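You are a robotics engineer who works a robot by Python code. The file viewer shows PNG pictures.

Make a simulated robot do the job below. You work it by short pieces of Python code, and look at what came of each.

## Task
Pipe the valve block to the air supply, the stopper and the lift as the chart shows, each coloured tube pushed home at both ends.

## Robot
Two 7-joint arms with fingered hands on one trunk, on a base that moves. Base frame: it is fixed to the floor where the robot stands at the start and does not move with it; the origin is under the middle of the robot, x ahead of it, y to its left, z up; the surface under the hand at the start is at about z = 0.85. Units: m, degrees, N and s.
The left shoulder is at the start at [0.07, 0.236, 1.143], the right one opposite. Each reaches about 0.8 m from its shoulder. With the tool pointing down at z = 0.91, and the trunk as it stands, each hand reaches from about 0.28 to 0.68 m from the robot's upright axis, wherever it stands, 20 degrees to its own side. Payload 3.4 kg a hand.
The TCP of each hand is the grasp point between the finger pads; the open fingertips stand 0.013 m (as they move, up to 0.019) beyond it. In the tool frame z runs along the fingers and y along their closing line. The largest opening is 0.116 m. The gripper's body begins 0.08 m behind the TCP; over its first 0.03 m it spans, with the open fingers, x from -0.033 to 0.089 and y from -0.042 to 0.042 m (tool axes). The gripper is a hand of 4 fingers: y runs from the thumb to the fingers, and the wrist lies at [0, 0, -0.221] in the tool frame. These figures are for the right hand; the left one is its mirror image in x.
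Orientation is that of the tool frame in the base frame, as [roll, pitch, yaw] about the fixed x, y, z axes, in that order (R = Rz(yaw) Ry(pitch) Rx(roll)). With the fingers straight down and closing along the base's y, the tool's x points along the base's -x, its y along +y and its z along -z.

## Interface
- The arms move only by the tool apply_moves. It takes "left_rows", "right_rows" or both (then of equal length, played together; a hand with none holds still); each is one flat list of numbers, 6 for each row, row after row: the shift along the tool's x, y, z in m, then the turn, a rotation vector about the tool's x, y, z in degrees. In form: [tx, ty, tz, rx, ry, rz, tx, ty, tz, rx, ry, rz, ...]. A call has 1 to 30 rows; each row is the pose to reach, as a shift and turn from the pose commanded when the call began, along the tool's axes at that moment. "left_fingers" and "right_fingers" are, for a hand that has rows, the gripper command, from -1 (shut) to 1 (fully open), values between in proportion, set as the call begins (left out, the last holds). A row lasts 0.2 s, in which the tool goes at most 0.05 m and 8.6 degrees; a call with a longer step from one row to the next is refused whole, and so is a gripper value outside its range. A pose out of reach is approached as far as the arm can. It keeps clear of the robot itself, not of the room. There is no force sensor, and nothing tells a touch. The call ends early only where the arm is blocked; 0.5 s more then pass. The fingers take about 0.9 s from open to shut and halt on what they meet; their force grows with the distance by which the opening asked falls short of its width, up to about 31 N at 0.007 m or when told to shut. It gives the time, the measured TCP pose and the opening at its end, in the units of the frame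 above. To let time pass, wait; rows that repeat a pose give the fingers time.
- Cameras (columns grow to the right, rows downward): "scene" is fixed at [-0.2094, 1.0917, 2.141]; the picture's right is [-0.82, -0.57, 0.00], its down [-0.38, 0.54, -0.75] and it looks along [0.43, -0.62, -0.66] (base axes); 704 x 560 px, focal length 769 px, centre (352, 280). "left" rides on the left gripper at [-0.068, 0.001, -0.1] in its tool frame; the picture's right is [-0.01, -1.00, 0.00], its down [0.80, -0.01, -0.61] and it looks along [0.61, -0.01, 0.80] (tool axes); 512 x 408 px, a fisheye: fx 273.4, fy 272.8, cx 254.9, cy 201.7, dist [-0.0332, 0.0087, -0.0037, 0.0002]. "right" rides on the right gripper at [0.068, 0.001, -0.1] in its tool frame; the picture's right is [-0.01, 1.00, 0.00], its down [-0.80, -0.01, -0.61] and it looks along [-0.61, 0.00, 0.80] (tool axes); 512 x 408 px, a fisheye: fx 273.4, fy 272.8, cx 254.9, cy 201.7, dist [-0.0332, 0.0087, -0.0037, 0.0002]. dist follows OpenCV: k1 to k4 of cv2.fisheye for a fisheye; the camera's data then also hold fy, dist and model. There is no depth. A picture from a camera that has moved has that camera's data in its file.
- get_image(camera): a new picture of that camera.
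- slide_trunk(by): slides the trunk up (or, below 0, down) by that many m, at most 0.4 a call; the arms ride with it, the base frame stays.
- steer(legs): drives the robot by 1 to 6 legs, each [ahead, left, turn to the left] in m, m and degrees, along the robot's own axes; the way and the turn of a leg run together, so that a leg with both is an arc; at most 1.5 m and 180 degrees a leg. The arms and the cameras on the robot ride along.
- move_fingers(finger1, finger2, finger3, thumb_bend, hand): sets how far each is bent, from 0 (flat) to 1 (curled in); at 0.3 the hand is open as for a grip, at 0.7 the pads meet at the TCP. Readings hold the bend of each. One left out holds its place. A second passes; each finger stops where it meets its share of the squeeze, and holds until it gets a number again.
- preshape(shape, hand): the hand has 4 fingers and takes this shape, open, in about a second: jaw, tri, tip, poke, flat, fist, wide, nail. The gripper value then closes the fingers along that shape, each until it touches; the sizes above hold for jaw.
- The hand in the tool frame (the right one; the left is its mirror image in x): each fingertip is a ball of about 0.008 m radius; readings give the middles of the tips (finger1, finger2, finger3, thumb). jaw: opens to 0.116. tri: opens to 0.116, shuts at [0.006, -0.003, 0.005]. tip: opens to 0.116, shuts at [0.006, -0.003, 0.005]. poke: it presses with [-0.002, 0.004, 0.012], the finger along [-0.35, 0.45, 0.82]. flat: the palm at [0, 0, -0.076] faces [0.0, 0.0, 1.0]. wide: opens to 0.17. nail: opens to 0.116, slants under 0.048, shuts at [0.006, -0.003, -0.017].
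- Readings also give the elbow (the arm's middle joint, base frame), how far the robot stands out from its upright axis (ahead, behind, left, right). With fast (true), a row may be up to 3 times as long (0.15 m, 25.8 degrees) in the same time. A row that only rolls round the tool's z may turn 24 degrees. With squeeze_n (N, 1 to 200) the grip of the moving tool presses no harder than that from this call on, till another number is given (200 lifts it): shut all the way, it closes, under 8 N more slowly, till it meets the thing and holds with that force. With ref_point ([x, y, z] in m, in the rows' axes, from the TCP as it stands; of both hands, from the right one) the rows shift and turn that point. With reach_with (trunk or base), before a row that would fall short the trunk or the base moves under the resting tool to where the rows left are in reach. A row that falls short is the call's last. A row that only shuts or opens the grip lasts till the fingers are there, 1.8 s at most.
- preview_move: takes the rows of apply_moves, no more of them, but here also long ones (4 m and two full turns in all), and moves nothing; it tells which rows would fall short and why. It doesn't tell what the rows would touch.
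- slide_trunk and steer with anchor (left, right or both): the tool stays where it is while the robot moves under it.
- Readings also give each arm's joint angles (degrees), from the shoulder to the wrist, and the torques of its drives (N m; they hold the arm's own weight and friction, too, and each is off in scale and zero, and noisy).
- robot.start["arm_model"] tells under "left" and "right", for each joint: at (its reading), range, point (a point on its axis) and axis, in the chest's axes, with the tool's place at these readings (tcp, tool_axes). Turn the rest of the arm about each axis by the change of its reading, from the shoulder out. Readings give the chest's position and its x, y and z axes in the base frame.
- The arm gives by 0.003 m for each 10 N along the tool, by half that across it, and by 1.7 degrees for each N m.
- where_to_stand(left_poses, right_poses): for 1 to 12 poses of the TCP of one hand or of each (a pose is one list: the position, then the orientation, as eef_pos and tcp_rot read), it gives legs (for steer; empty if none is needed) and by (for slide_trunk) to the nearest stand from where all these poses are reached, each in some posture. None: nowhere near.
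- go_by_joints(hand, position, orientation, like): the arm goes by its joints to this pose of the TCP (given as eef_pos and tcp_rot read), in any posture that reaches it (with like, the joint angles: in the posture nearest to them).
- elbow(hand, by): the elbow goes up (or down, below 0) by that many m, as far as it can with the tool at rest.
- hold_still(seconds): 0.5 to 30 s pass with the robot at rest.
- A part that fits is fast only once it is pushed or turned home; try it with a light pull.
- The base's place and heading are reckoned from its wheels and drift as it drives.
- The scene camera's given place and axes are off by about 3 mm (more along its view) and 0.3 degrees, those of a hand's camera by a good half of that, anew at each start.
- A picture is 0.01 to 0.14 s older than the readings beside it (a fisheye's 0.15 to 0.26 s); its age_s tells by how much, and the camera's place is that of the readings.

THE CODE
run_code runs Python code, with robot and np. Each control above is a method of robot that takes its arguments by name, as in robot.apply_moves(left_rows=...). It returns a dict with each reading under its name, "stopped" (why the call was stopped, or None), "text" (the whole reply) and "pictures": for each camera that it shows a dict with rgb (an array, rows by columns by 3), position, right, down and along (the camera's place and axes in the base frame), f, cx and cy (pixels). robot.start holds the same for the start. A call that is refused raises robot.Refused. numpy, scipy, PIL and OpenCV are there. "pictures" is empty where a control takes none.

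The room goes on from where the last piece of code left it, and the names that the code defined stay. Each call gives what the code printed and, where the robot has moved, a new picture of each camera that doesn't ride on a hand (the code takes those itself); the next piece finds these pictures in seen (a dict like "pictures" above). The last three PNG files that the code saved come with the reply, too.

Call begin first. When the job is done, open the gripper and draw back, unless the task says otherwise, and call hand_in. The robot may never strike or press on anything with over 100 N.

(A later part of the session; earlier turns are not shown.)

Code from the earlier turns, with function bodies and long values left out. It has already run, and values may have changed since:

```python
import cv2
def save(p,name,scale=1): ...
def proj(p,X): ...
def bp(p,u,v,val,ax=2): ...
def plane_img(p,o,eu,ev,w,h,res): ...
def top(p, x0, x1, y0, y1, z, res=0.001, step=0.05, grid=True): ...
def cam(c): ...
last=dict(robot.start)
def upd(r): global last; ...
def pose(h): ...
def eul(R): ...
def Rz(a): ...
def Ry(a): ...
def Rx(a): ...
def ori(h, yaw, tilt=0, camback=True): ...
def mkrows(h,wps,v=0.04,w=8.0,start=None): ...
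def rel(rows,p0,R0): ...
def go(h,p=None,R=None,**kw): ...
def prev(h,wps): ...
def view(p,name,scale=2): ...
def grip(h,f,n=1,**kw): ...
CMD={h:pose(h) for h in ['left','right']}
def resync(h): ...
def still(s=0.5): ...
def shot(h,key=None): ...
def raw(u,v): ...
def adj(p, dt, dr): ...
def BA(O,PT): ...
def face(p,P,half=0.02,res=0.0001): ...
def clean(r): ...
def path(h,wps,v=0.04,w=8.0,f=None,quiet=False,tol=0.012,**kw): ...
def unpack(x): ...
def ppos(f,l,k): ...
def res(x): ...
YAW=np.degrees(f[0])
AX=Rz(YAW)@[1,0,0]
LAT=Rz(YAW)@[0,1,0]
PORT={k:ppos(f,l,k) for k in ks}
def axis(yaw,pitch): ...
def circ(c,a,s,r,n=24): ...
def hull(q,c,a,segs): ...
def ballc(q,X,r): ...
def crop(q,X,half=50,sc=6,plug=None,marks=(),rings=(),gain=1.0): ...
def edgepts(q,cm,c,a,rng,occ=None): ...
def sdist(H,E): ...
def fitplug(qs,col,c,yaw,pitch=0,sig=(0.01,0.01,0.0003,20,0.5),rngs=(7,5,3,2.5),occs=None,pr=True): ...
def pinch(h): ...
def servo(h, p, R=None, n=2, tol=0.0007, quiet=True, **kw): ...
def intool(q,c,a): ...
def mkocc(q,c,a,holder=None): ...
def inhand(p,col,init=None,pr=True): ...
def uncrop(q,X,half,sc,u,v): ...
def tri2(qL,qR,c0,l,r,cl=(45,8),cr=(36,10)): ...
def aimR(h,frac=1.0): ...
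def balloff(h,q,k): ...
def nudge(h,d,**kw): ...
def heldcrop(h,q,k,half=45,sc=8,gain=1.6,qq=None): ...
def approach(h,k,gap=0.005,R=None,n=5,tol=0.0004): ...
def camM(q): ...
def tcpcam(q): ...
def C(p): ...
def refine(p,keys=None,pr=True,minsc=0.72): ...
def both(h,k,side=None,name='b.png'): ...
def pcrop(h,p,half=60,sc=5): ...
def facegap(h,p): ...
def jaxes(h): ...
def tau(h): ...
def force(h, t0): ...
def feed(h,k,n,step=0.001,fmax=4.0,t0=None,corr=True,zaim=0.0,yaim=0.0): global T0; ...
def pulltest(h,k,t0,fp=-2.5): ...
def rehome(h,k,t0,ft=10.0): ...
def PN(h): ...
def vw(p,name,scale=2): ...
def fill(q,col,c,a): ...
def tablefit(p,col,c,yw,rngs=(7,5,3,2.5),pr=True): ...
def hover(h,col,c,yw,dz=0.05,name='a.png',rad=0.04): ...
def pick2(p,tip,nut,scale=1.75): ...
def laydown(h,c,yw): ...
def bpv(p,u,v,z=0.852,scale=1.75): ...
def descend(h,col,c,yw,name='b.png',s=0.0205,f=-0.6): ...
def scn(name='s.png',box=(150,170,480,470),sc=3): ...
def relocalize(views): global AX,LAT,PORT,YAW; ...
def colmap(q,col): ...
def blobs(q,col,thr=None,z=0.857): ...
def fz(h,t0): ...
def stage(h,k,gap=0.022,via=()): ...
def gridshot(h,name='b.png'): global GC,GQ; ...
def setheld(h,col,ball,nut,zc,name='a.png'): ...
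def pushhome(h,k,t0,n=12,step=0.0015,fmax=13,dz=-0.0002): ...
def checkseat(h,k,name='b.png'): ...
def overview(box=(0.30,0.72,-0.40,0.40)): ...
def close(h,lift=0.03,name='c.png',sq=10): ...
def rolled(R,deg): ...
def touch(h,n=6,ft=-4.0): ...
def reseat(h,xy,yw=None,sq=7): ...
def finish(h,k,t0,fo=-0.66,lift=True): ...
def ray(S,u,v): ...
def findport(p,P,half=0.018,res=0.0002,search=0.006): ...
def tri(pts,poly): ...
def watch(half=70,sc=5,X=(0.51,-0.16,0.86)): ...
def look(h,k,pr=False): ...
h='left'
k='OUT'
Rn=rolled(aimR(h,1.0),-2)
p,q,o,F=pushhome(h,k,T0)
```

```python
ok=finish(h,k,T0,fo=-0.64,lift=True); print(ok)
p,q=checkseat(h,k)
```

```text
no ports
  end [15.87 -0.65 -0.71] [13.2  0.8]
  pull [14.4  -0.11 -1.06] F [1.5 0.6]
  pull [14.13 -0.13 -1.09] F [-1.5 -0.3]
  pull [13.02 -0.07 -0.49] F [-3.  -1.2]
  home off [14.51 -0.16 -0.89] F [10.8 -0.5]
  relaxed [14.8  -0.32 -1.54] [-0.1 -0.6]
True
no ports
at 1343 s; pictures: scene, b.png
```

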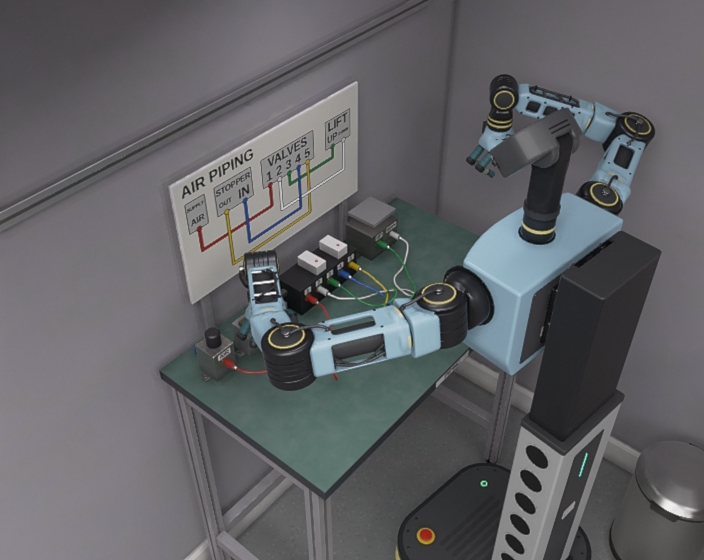

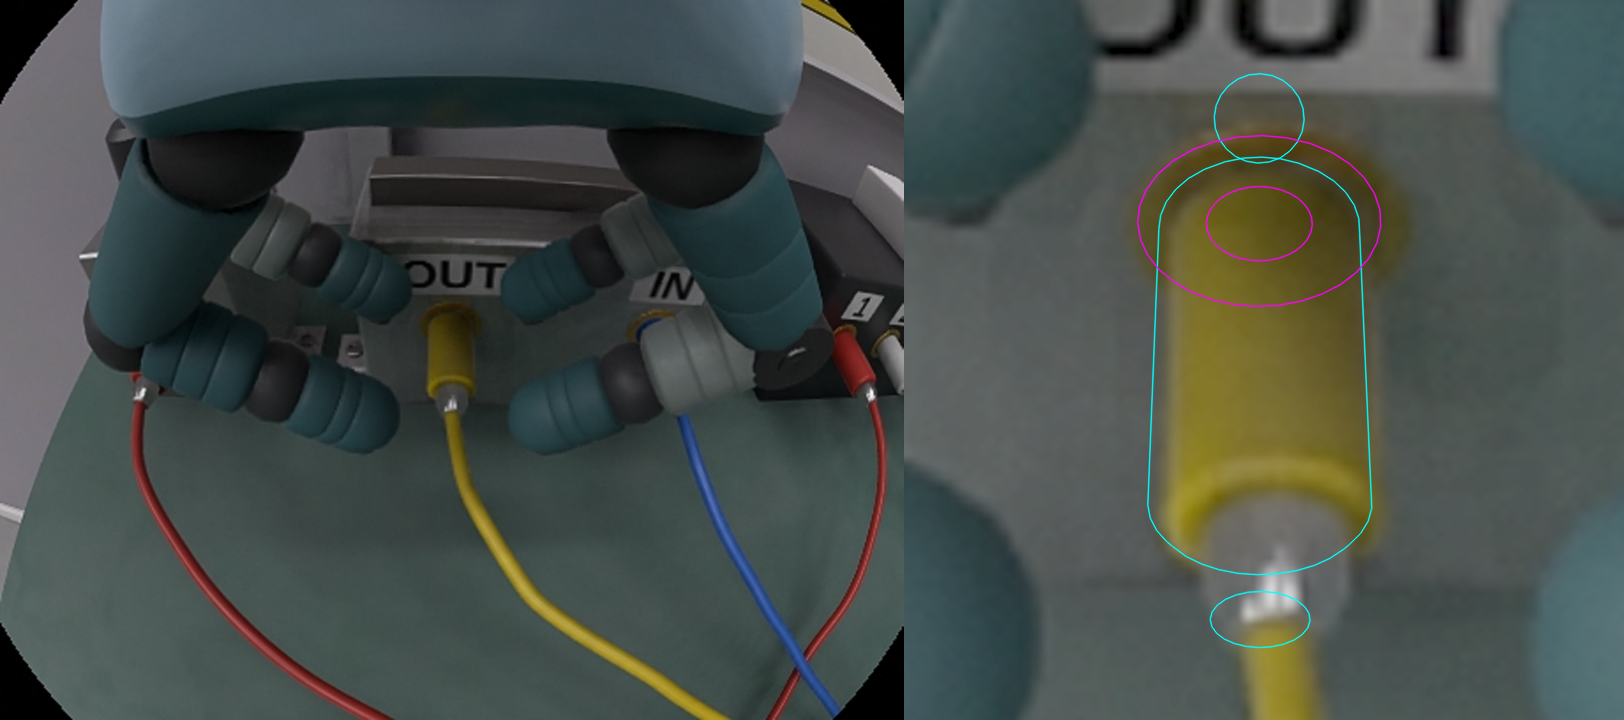

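```python
h='left'
R=ori(h,YAW-90,0)
def campose(P,z=1.01,back=0.0,R=R):
    t=np.array([-0.068,0.001,-0.1]); X=np.array([P[0],P[1],0])-AX*0.012+LAT*back-R@t; X[2]=z; return X
wps=[(CMD[h][0]+[-0.03,0,0.10],ori(h,YAW,0)),([0.62,0.26,1.03],R),(campose(PORT['AIR'],back=0.02),R),(campose(PORT['IN'],back=0.04),R),(campose(PORT['2'],back=0.02),R),(campose(PORT['5'],back=0.04),R)]
r=prev(h,wps); print([np.round(w[0],3) for w in wps])
```

```text
every row is in reach
left fingertips at the last pose, as now bent (base frame): [[0.627, -0.119, 1.028], [0.624, -0.157, 1.029], [0.662, -0.16, 1.029], [0.665, -0.122, 1.029]]
[array([0.621, 0.217, 1.009]), array([0.62, 0.26, 1.03]), array([0.676, 0.269, 1.01 ]), array([0.664, 0.119, 1.01 ]), array([ 0.651, -0.04 ,  1.01 ]), array([ 0.643, -0.139,  1.01 ])]
at 1343 s; pictures: scene
```

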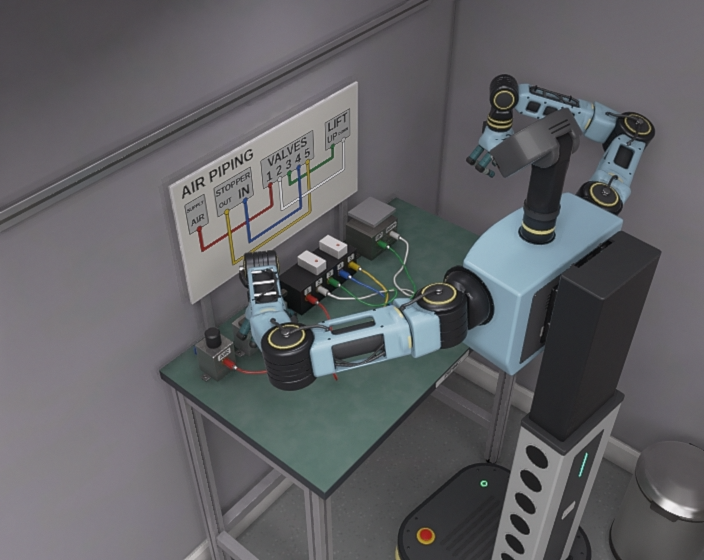

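```python
def strip(q,k,res=0.0001):
    P=PORT[k]; o=P+AX*0.008+LAT*0.016
    im=plane_img(q,o,-LAT,-AX,int(0.032/res),int(0.052/res),res).copy()
    im=(255*(im/255.)**(1/1.5)).astype(np.uint8)
    for d in (0,0.0254): 
        v=int((0.008+d)/res); cv2.line(im,(0,v),(40,v),(255,0,255),1); cv2.line(im,(im.shape[1]-40,v),(im.shape[1],v),(255,0,255),1)
    cv2.putText(im,k,(4,20),0,0.7,(255,255,255),2); return im
path(h,wps[:2],v=0.03,quiet=True,f=-0.35)
INS={}
for name,w_ in zip(['AIR','IN','2','5'],wps[2:]):
    go(h,*w_,v=0.03,quiet=True); INS[name]=shot(h)
    if name=='AIR':
        go(h,campose(PORT['OUT'],back=0.03),R,v=0.03,quiet=True); INS['OUT']=shot(h)
save(np.hstack([strip(C(INS[a]),b) for a,b in [('AIR','AIR'),('OUT','OUT'),('IN','IN'),('2','1'),('2','2')]]),'a.png')
save(np.hstack([strip(C(INS[a]),b) for a,b in [('2','3'),('5','4'),('5','5'),('5','UP'),('5','DOWN')]]),'b.png')
vw(INS['2'],'c.png',2)
```

```text
at 1355 s; pictures: scene, a.png, b.png, c.png
```

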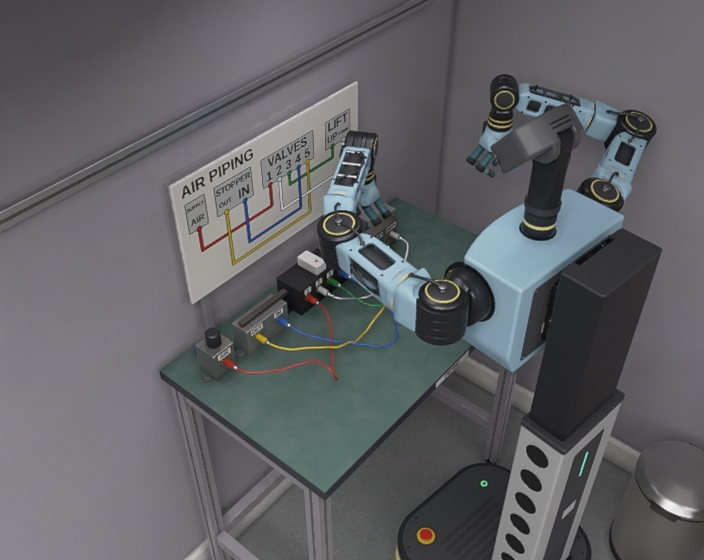

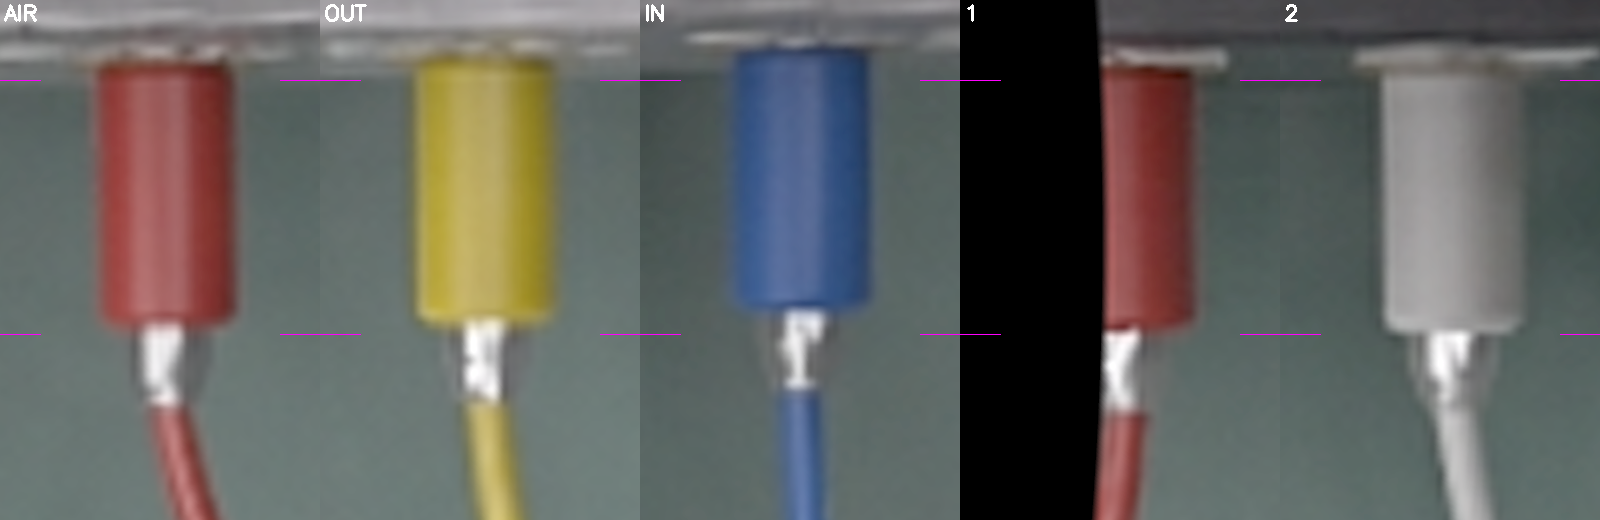

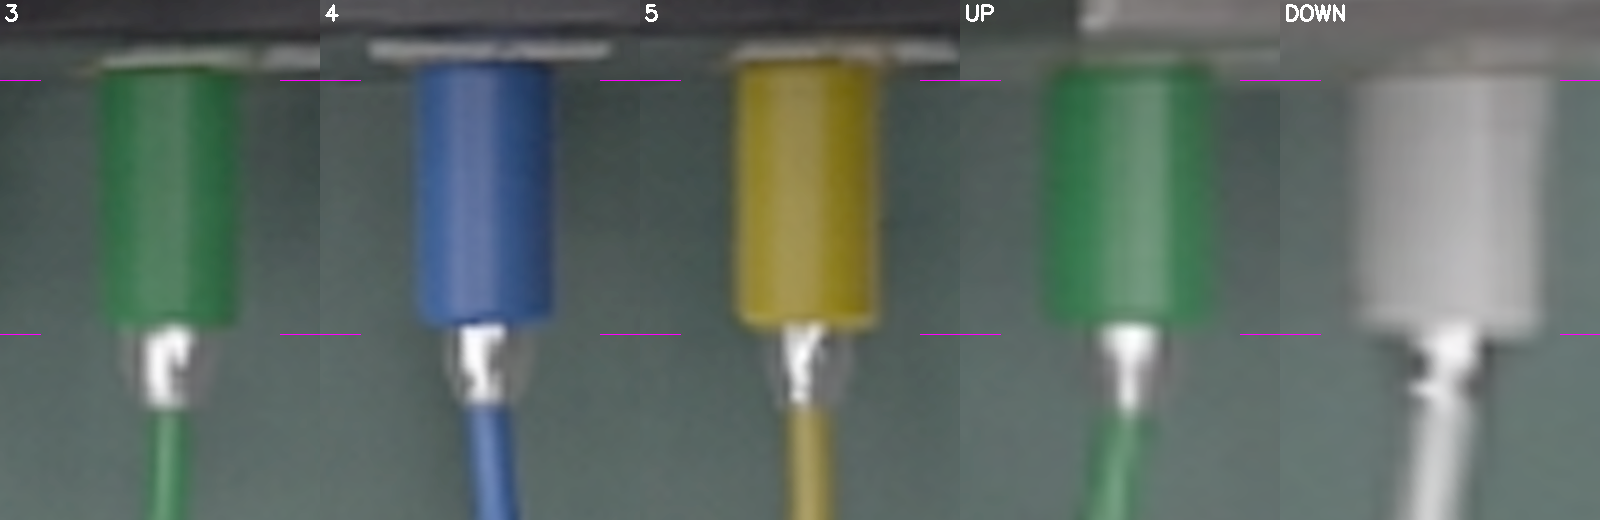

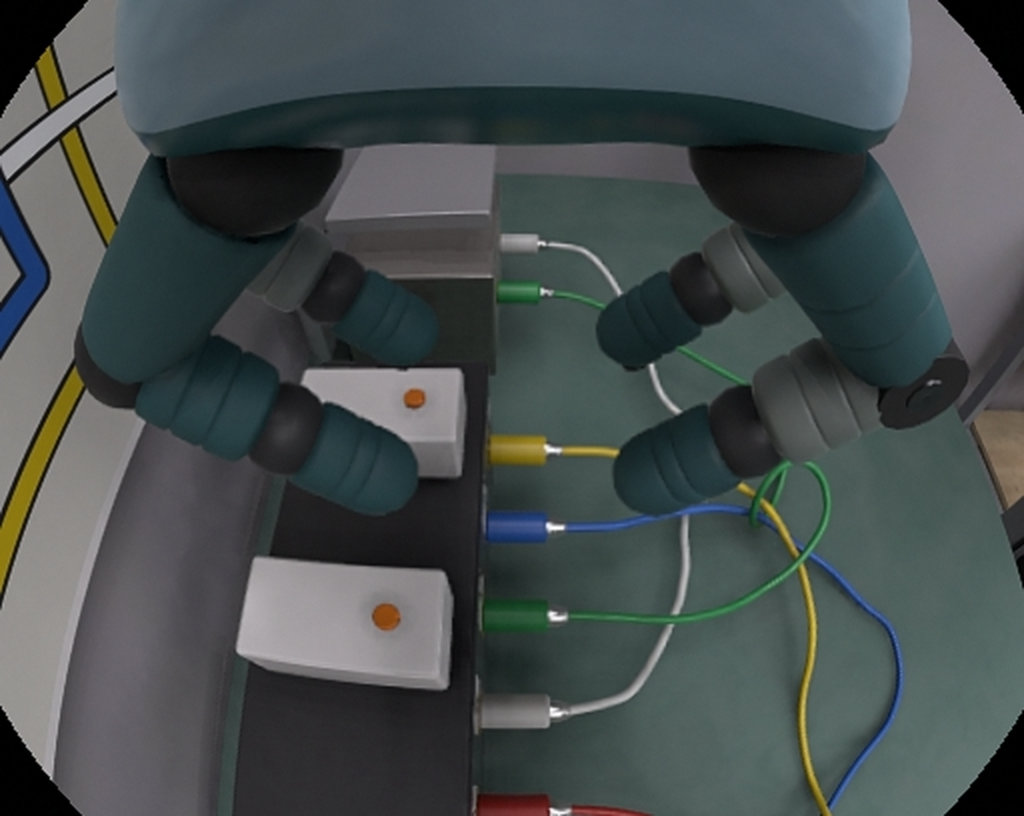

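```python
path('left',[(CMD['left'][0]+[-0.06,0.03,0.06],R),([0.50,0.03,1.12],ori('left',YAW,8))],v=0.03,quiet=True)
grip('left',1.0); grip('right',1.0)
p=shot('left'); vw(p,'a.png',2)
go('left',[0.50,0.33,1.12],ori('left',YAW,0),v=0.035)
still(2.0)
S=scn('s.png',box=(150,70,490,420),sc=3)
print(pose('left')[0],pose('right')[0],last['left_gripper_width'],last['right_gripper_width'])
```

```text
left at [0.4987 0.33   1.1196] [-179.8    0.4   -4.8] err [-1.3 -0.  -0.4] [ 0.2  0.4 -0.2] w 0.1155 j [96.9, 100.6, -67.0, 122.8, 106.2, -115.8, -57.1]
[0.4986 0.33   1.1197] [ 0.4416 -0.4202  1.0796] 0.1155 0.1156
at 1367 s; pictures: scene, a.png, s.png
```

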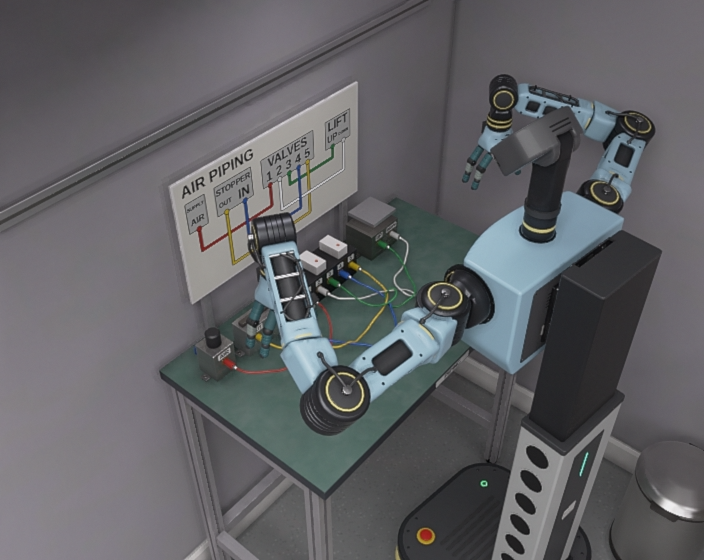

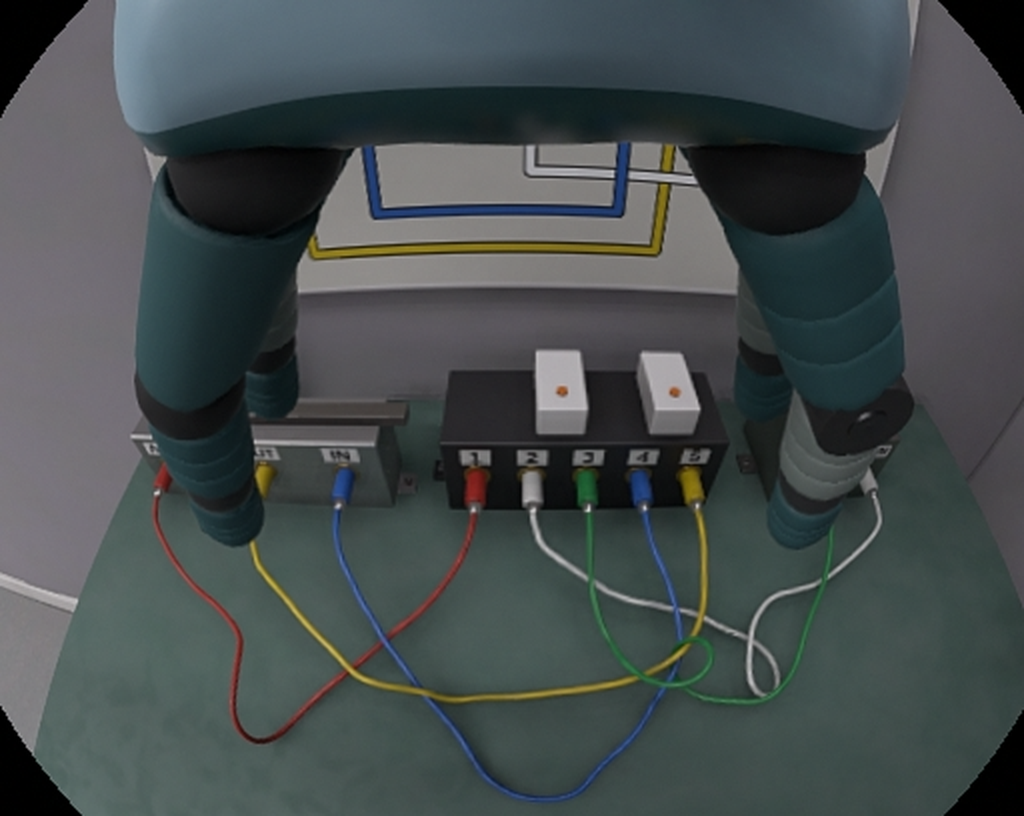

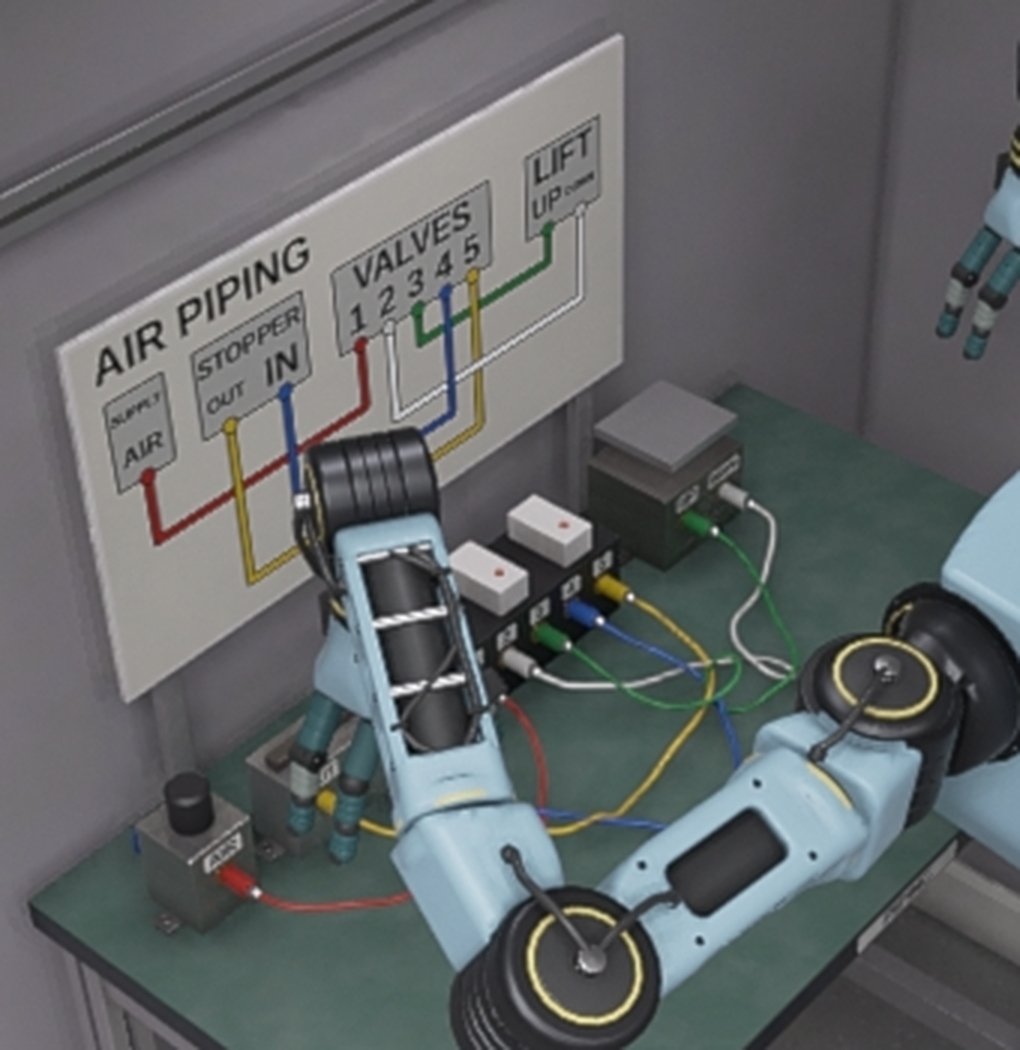

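Request:
hand_in()

```text
Handed in.
```

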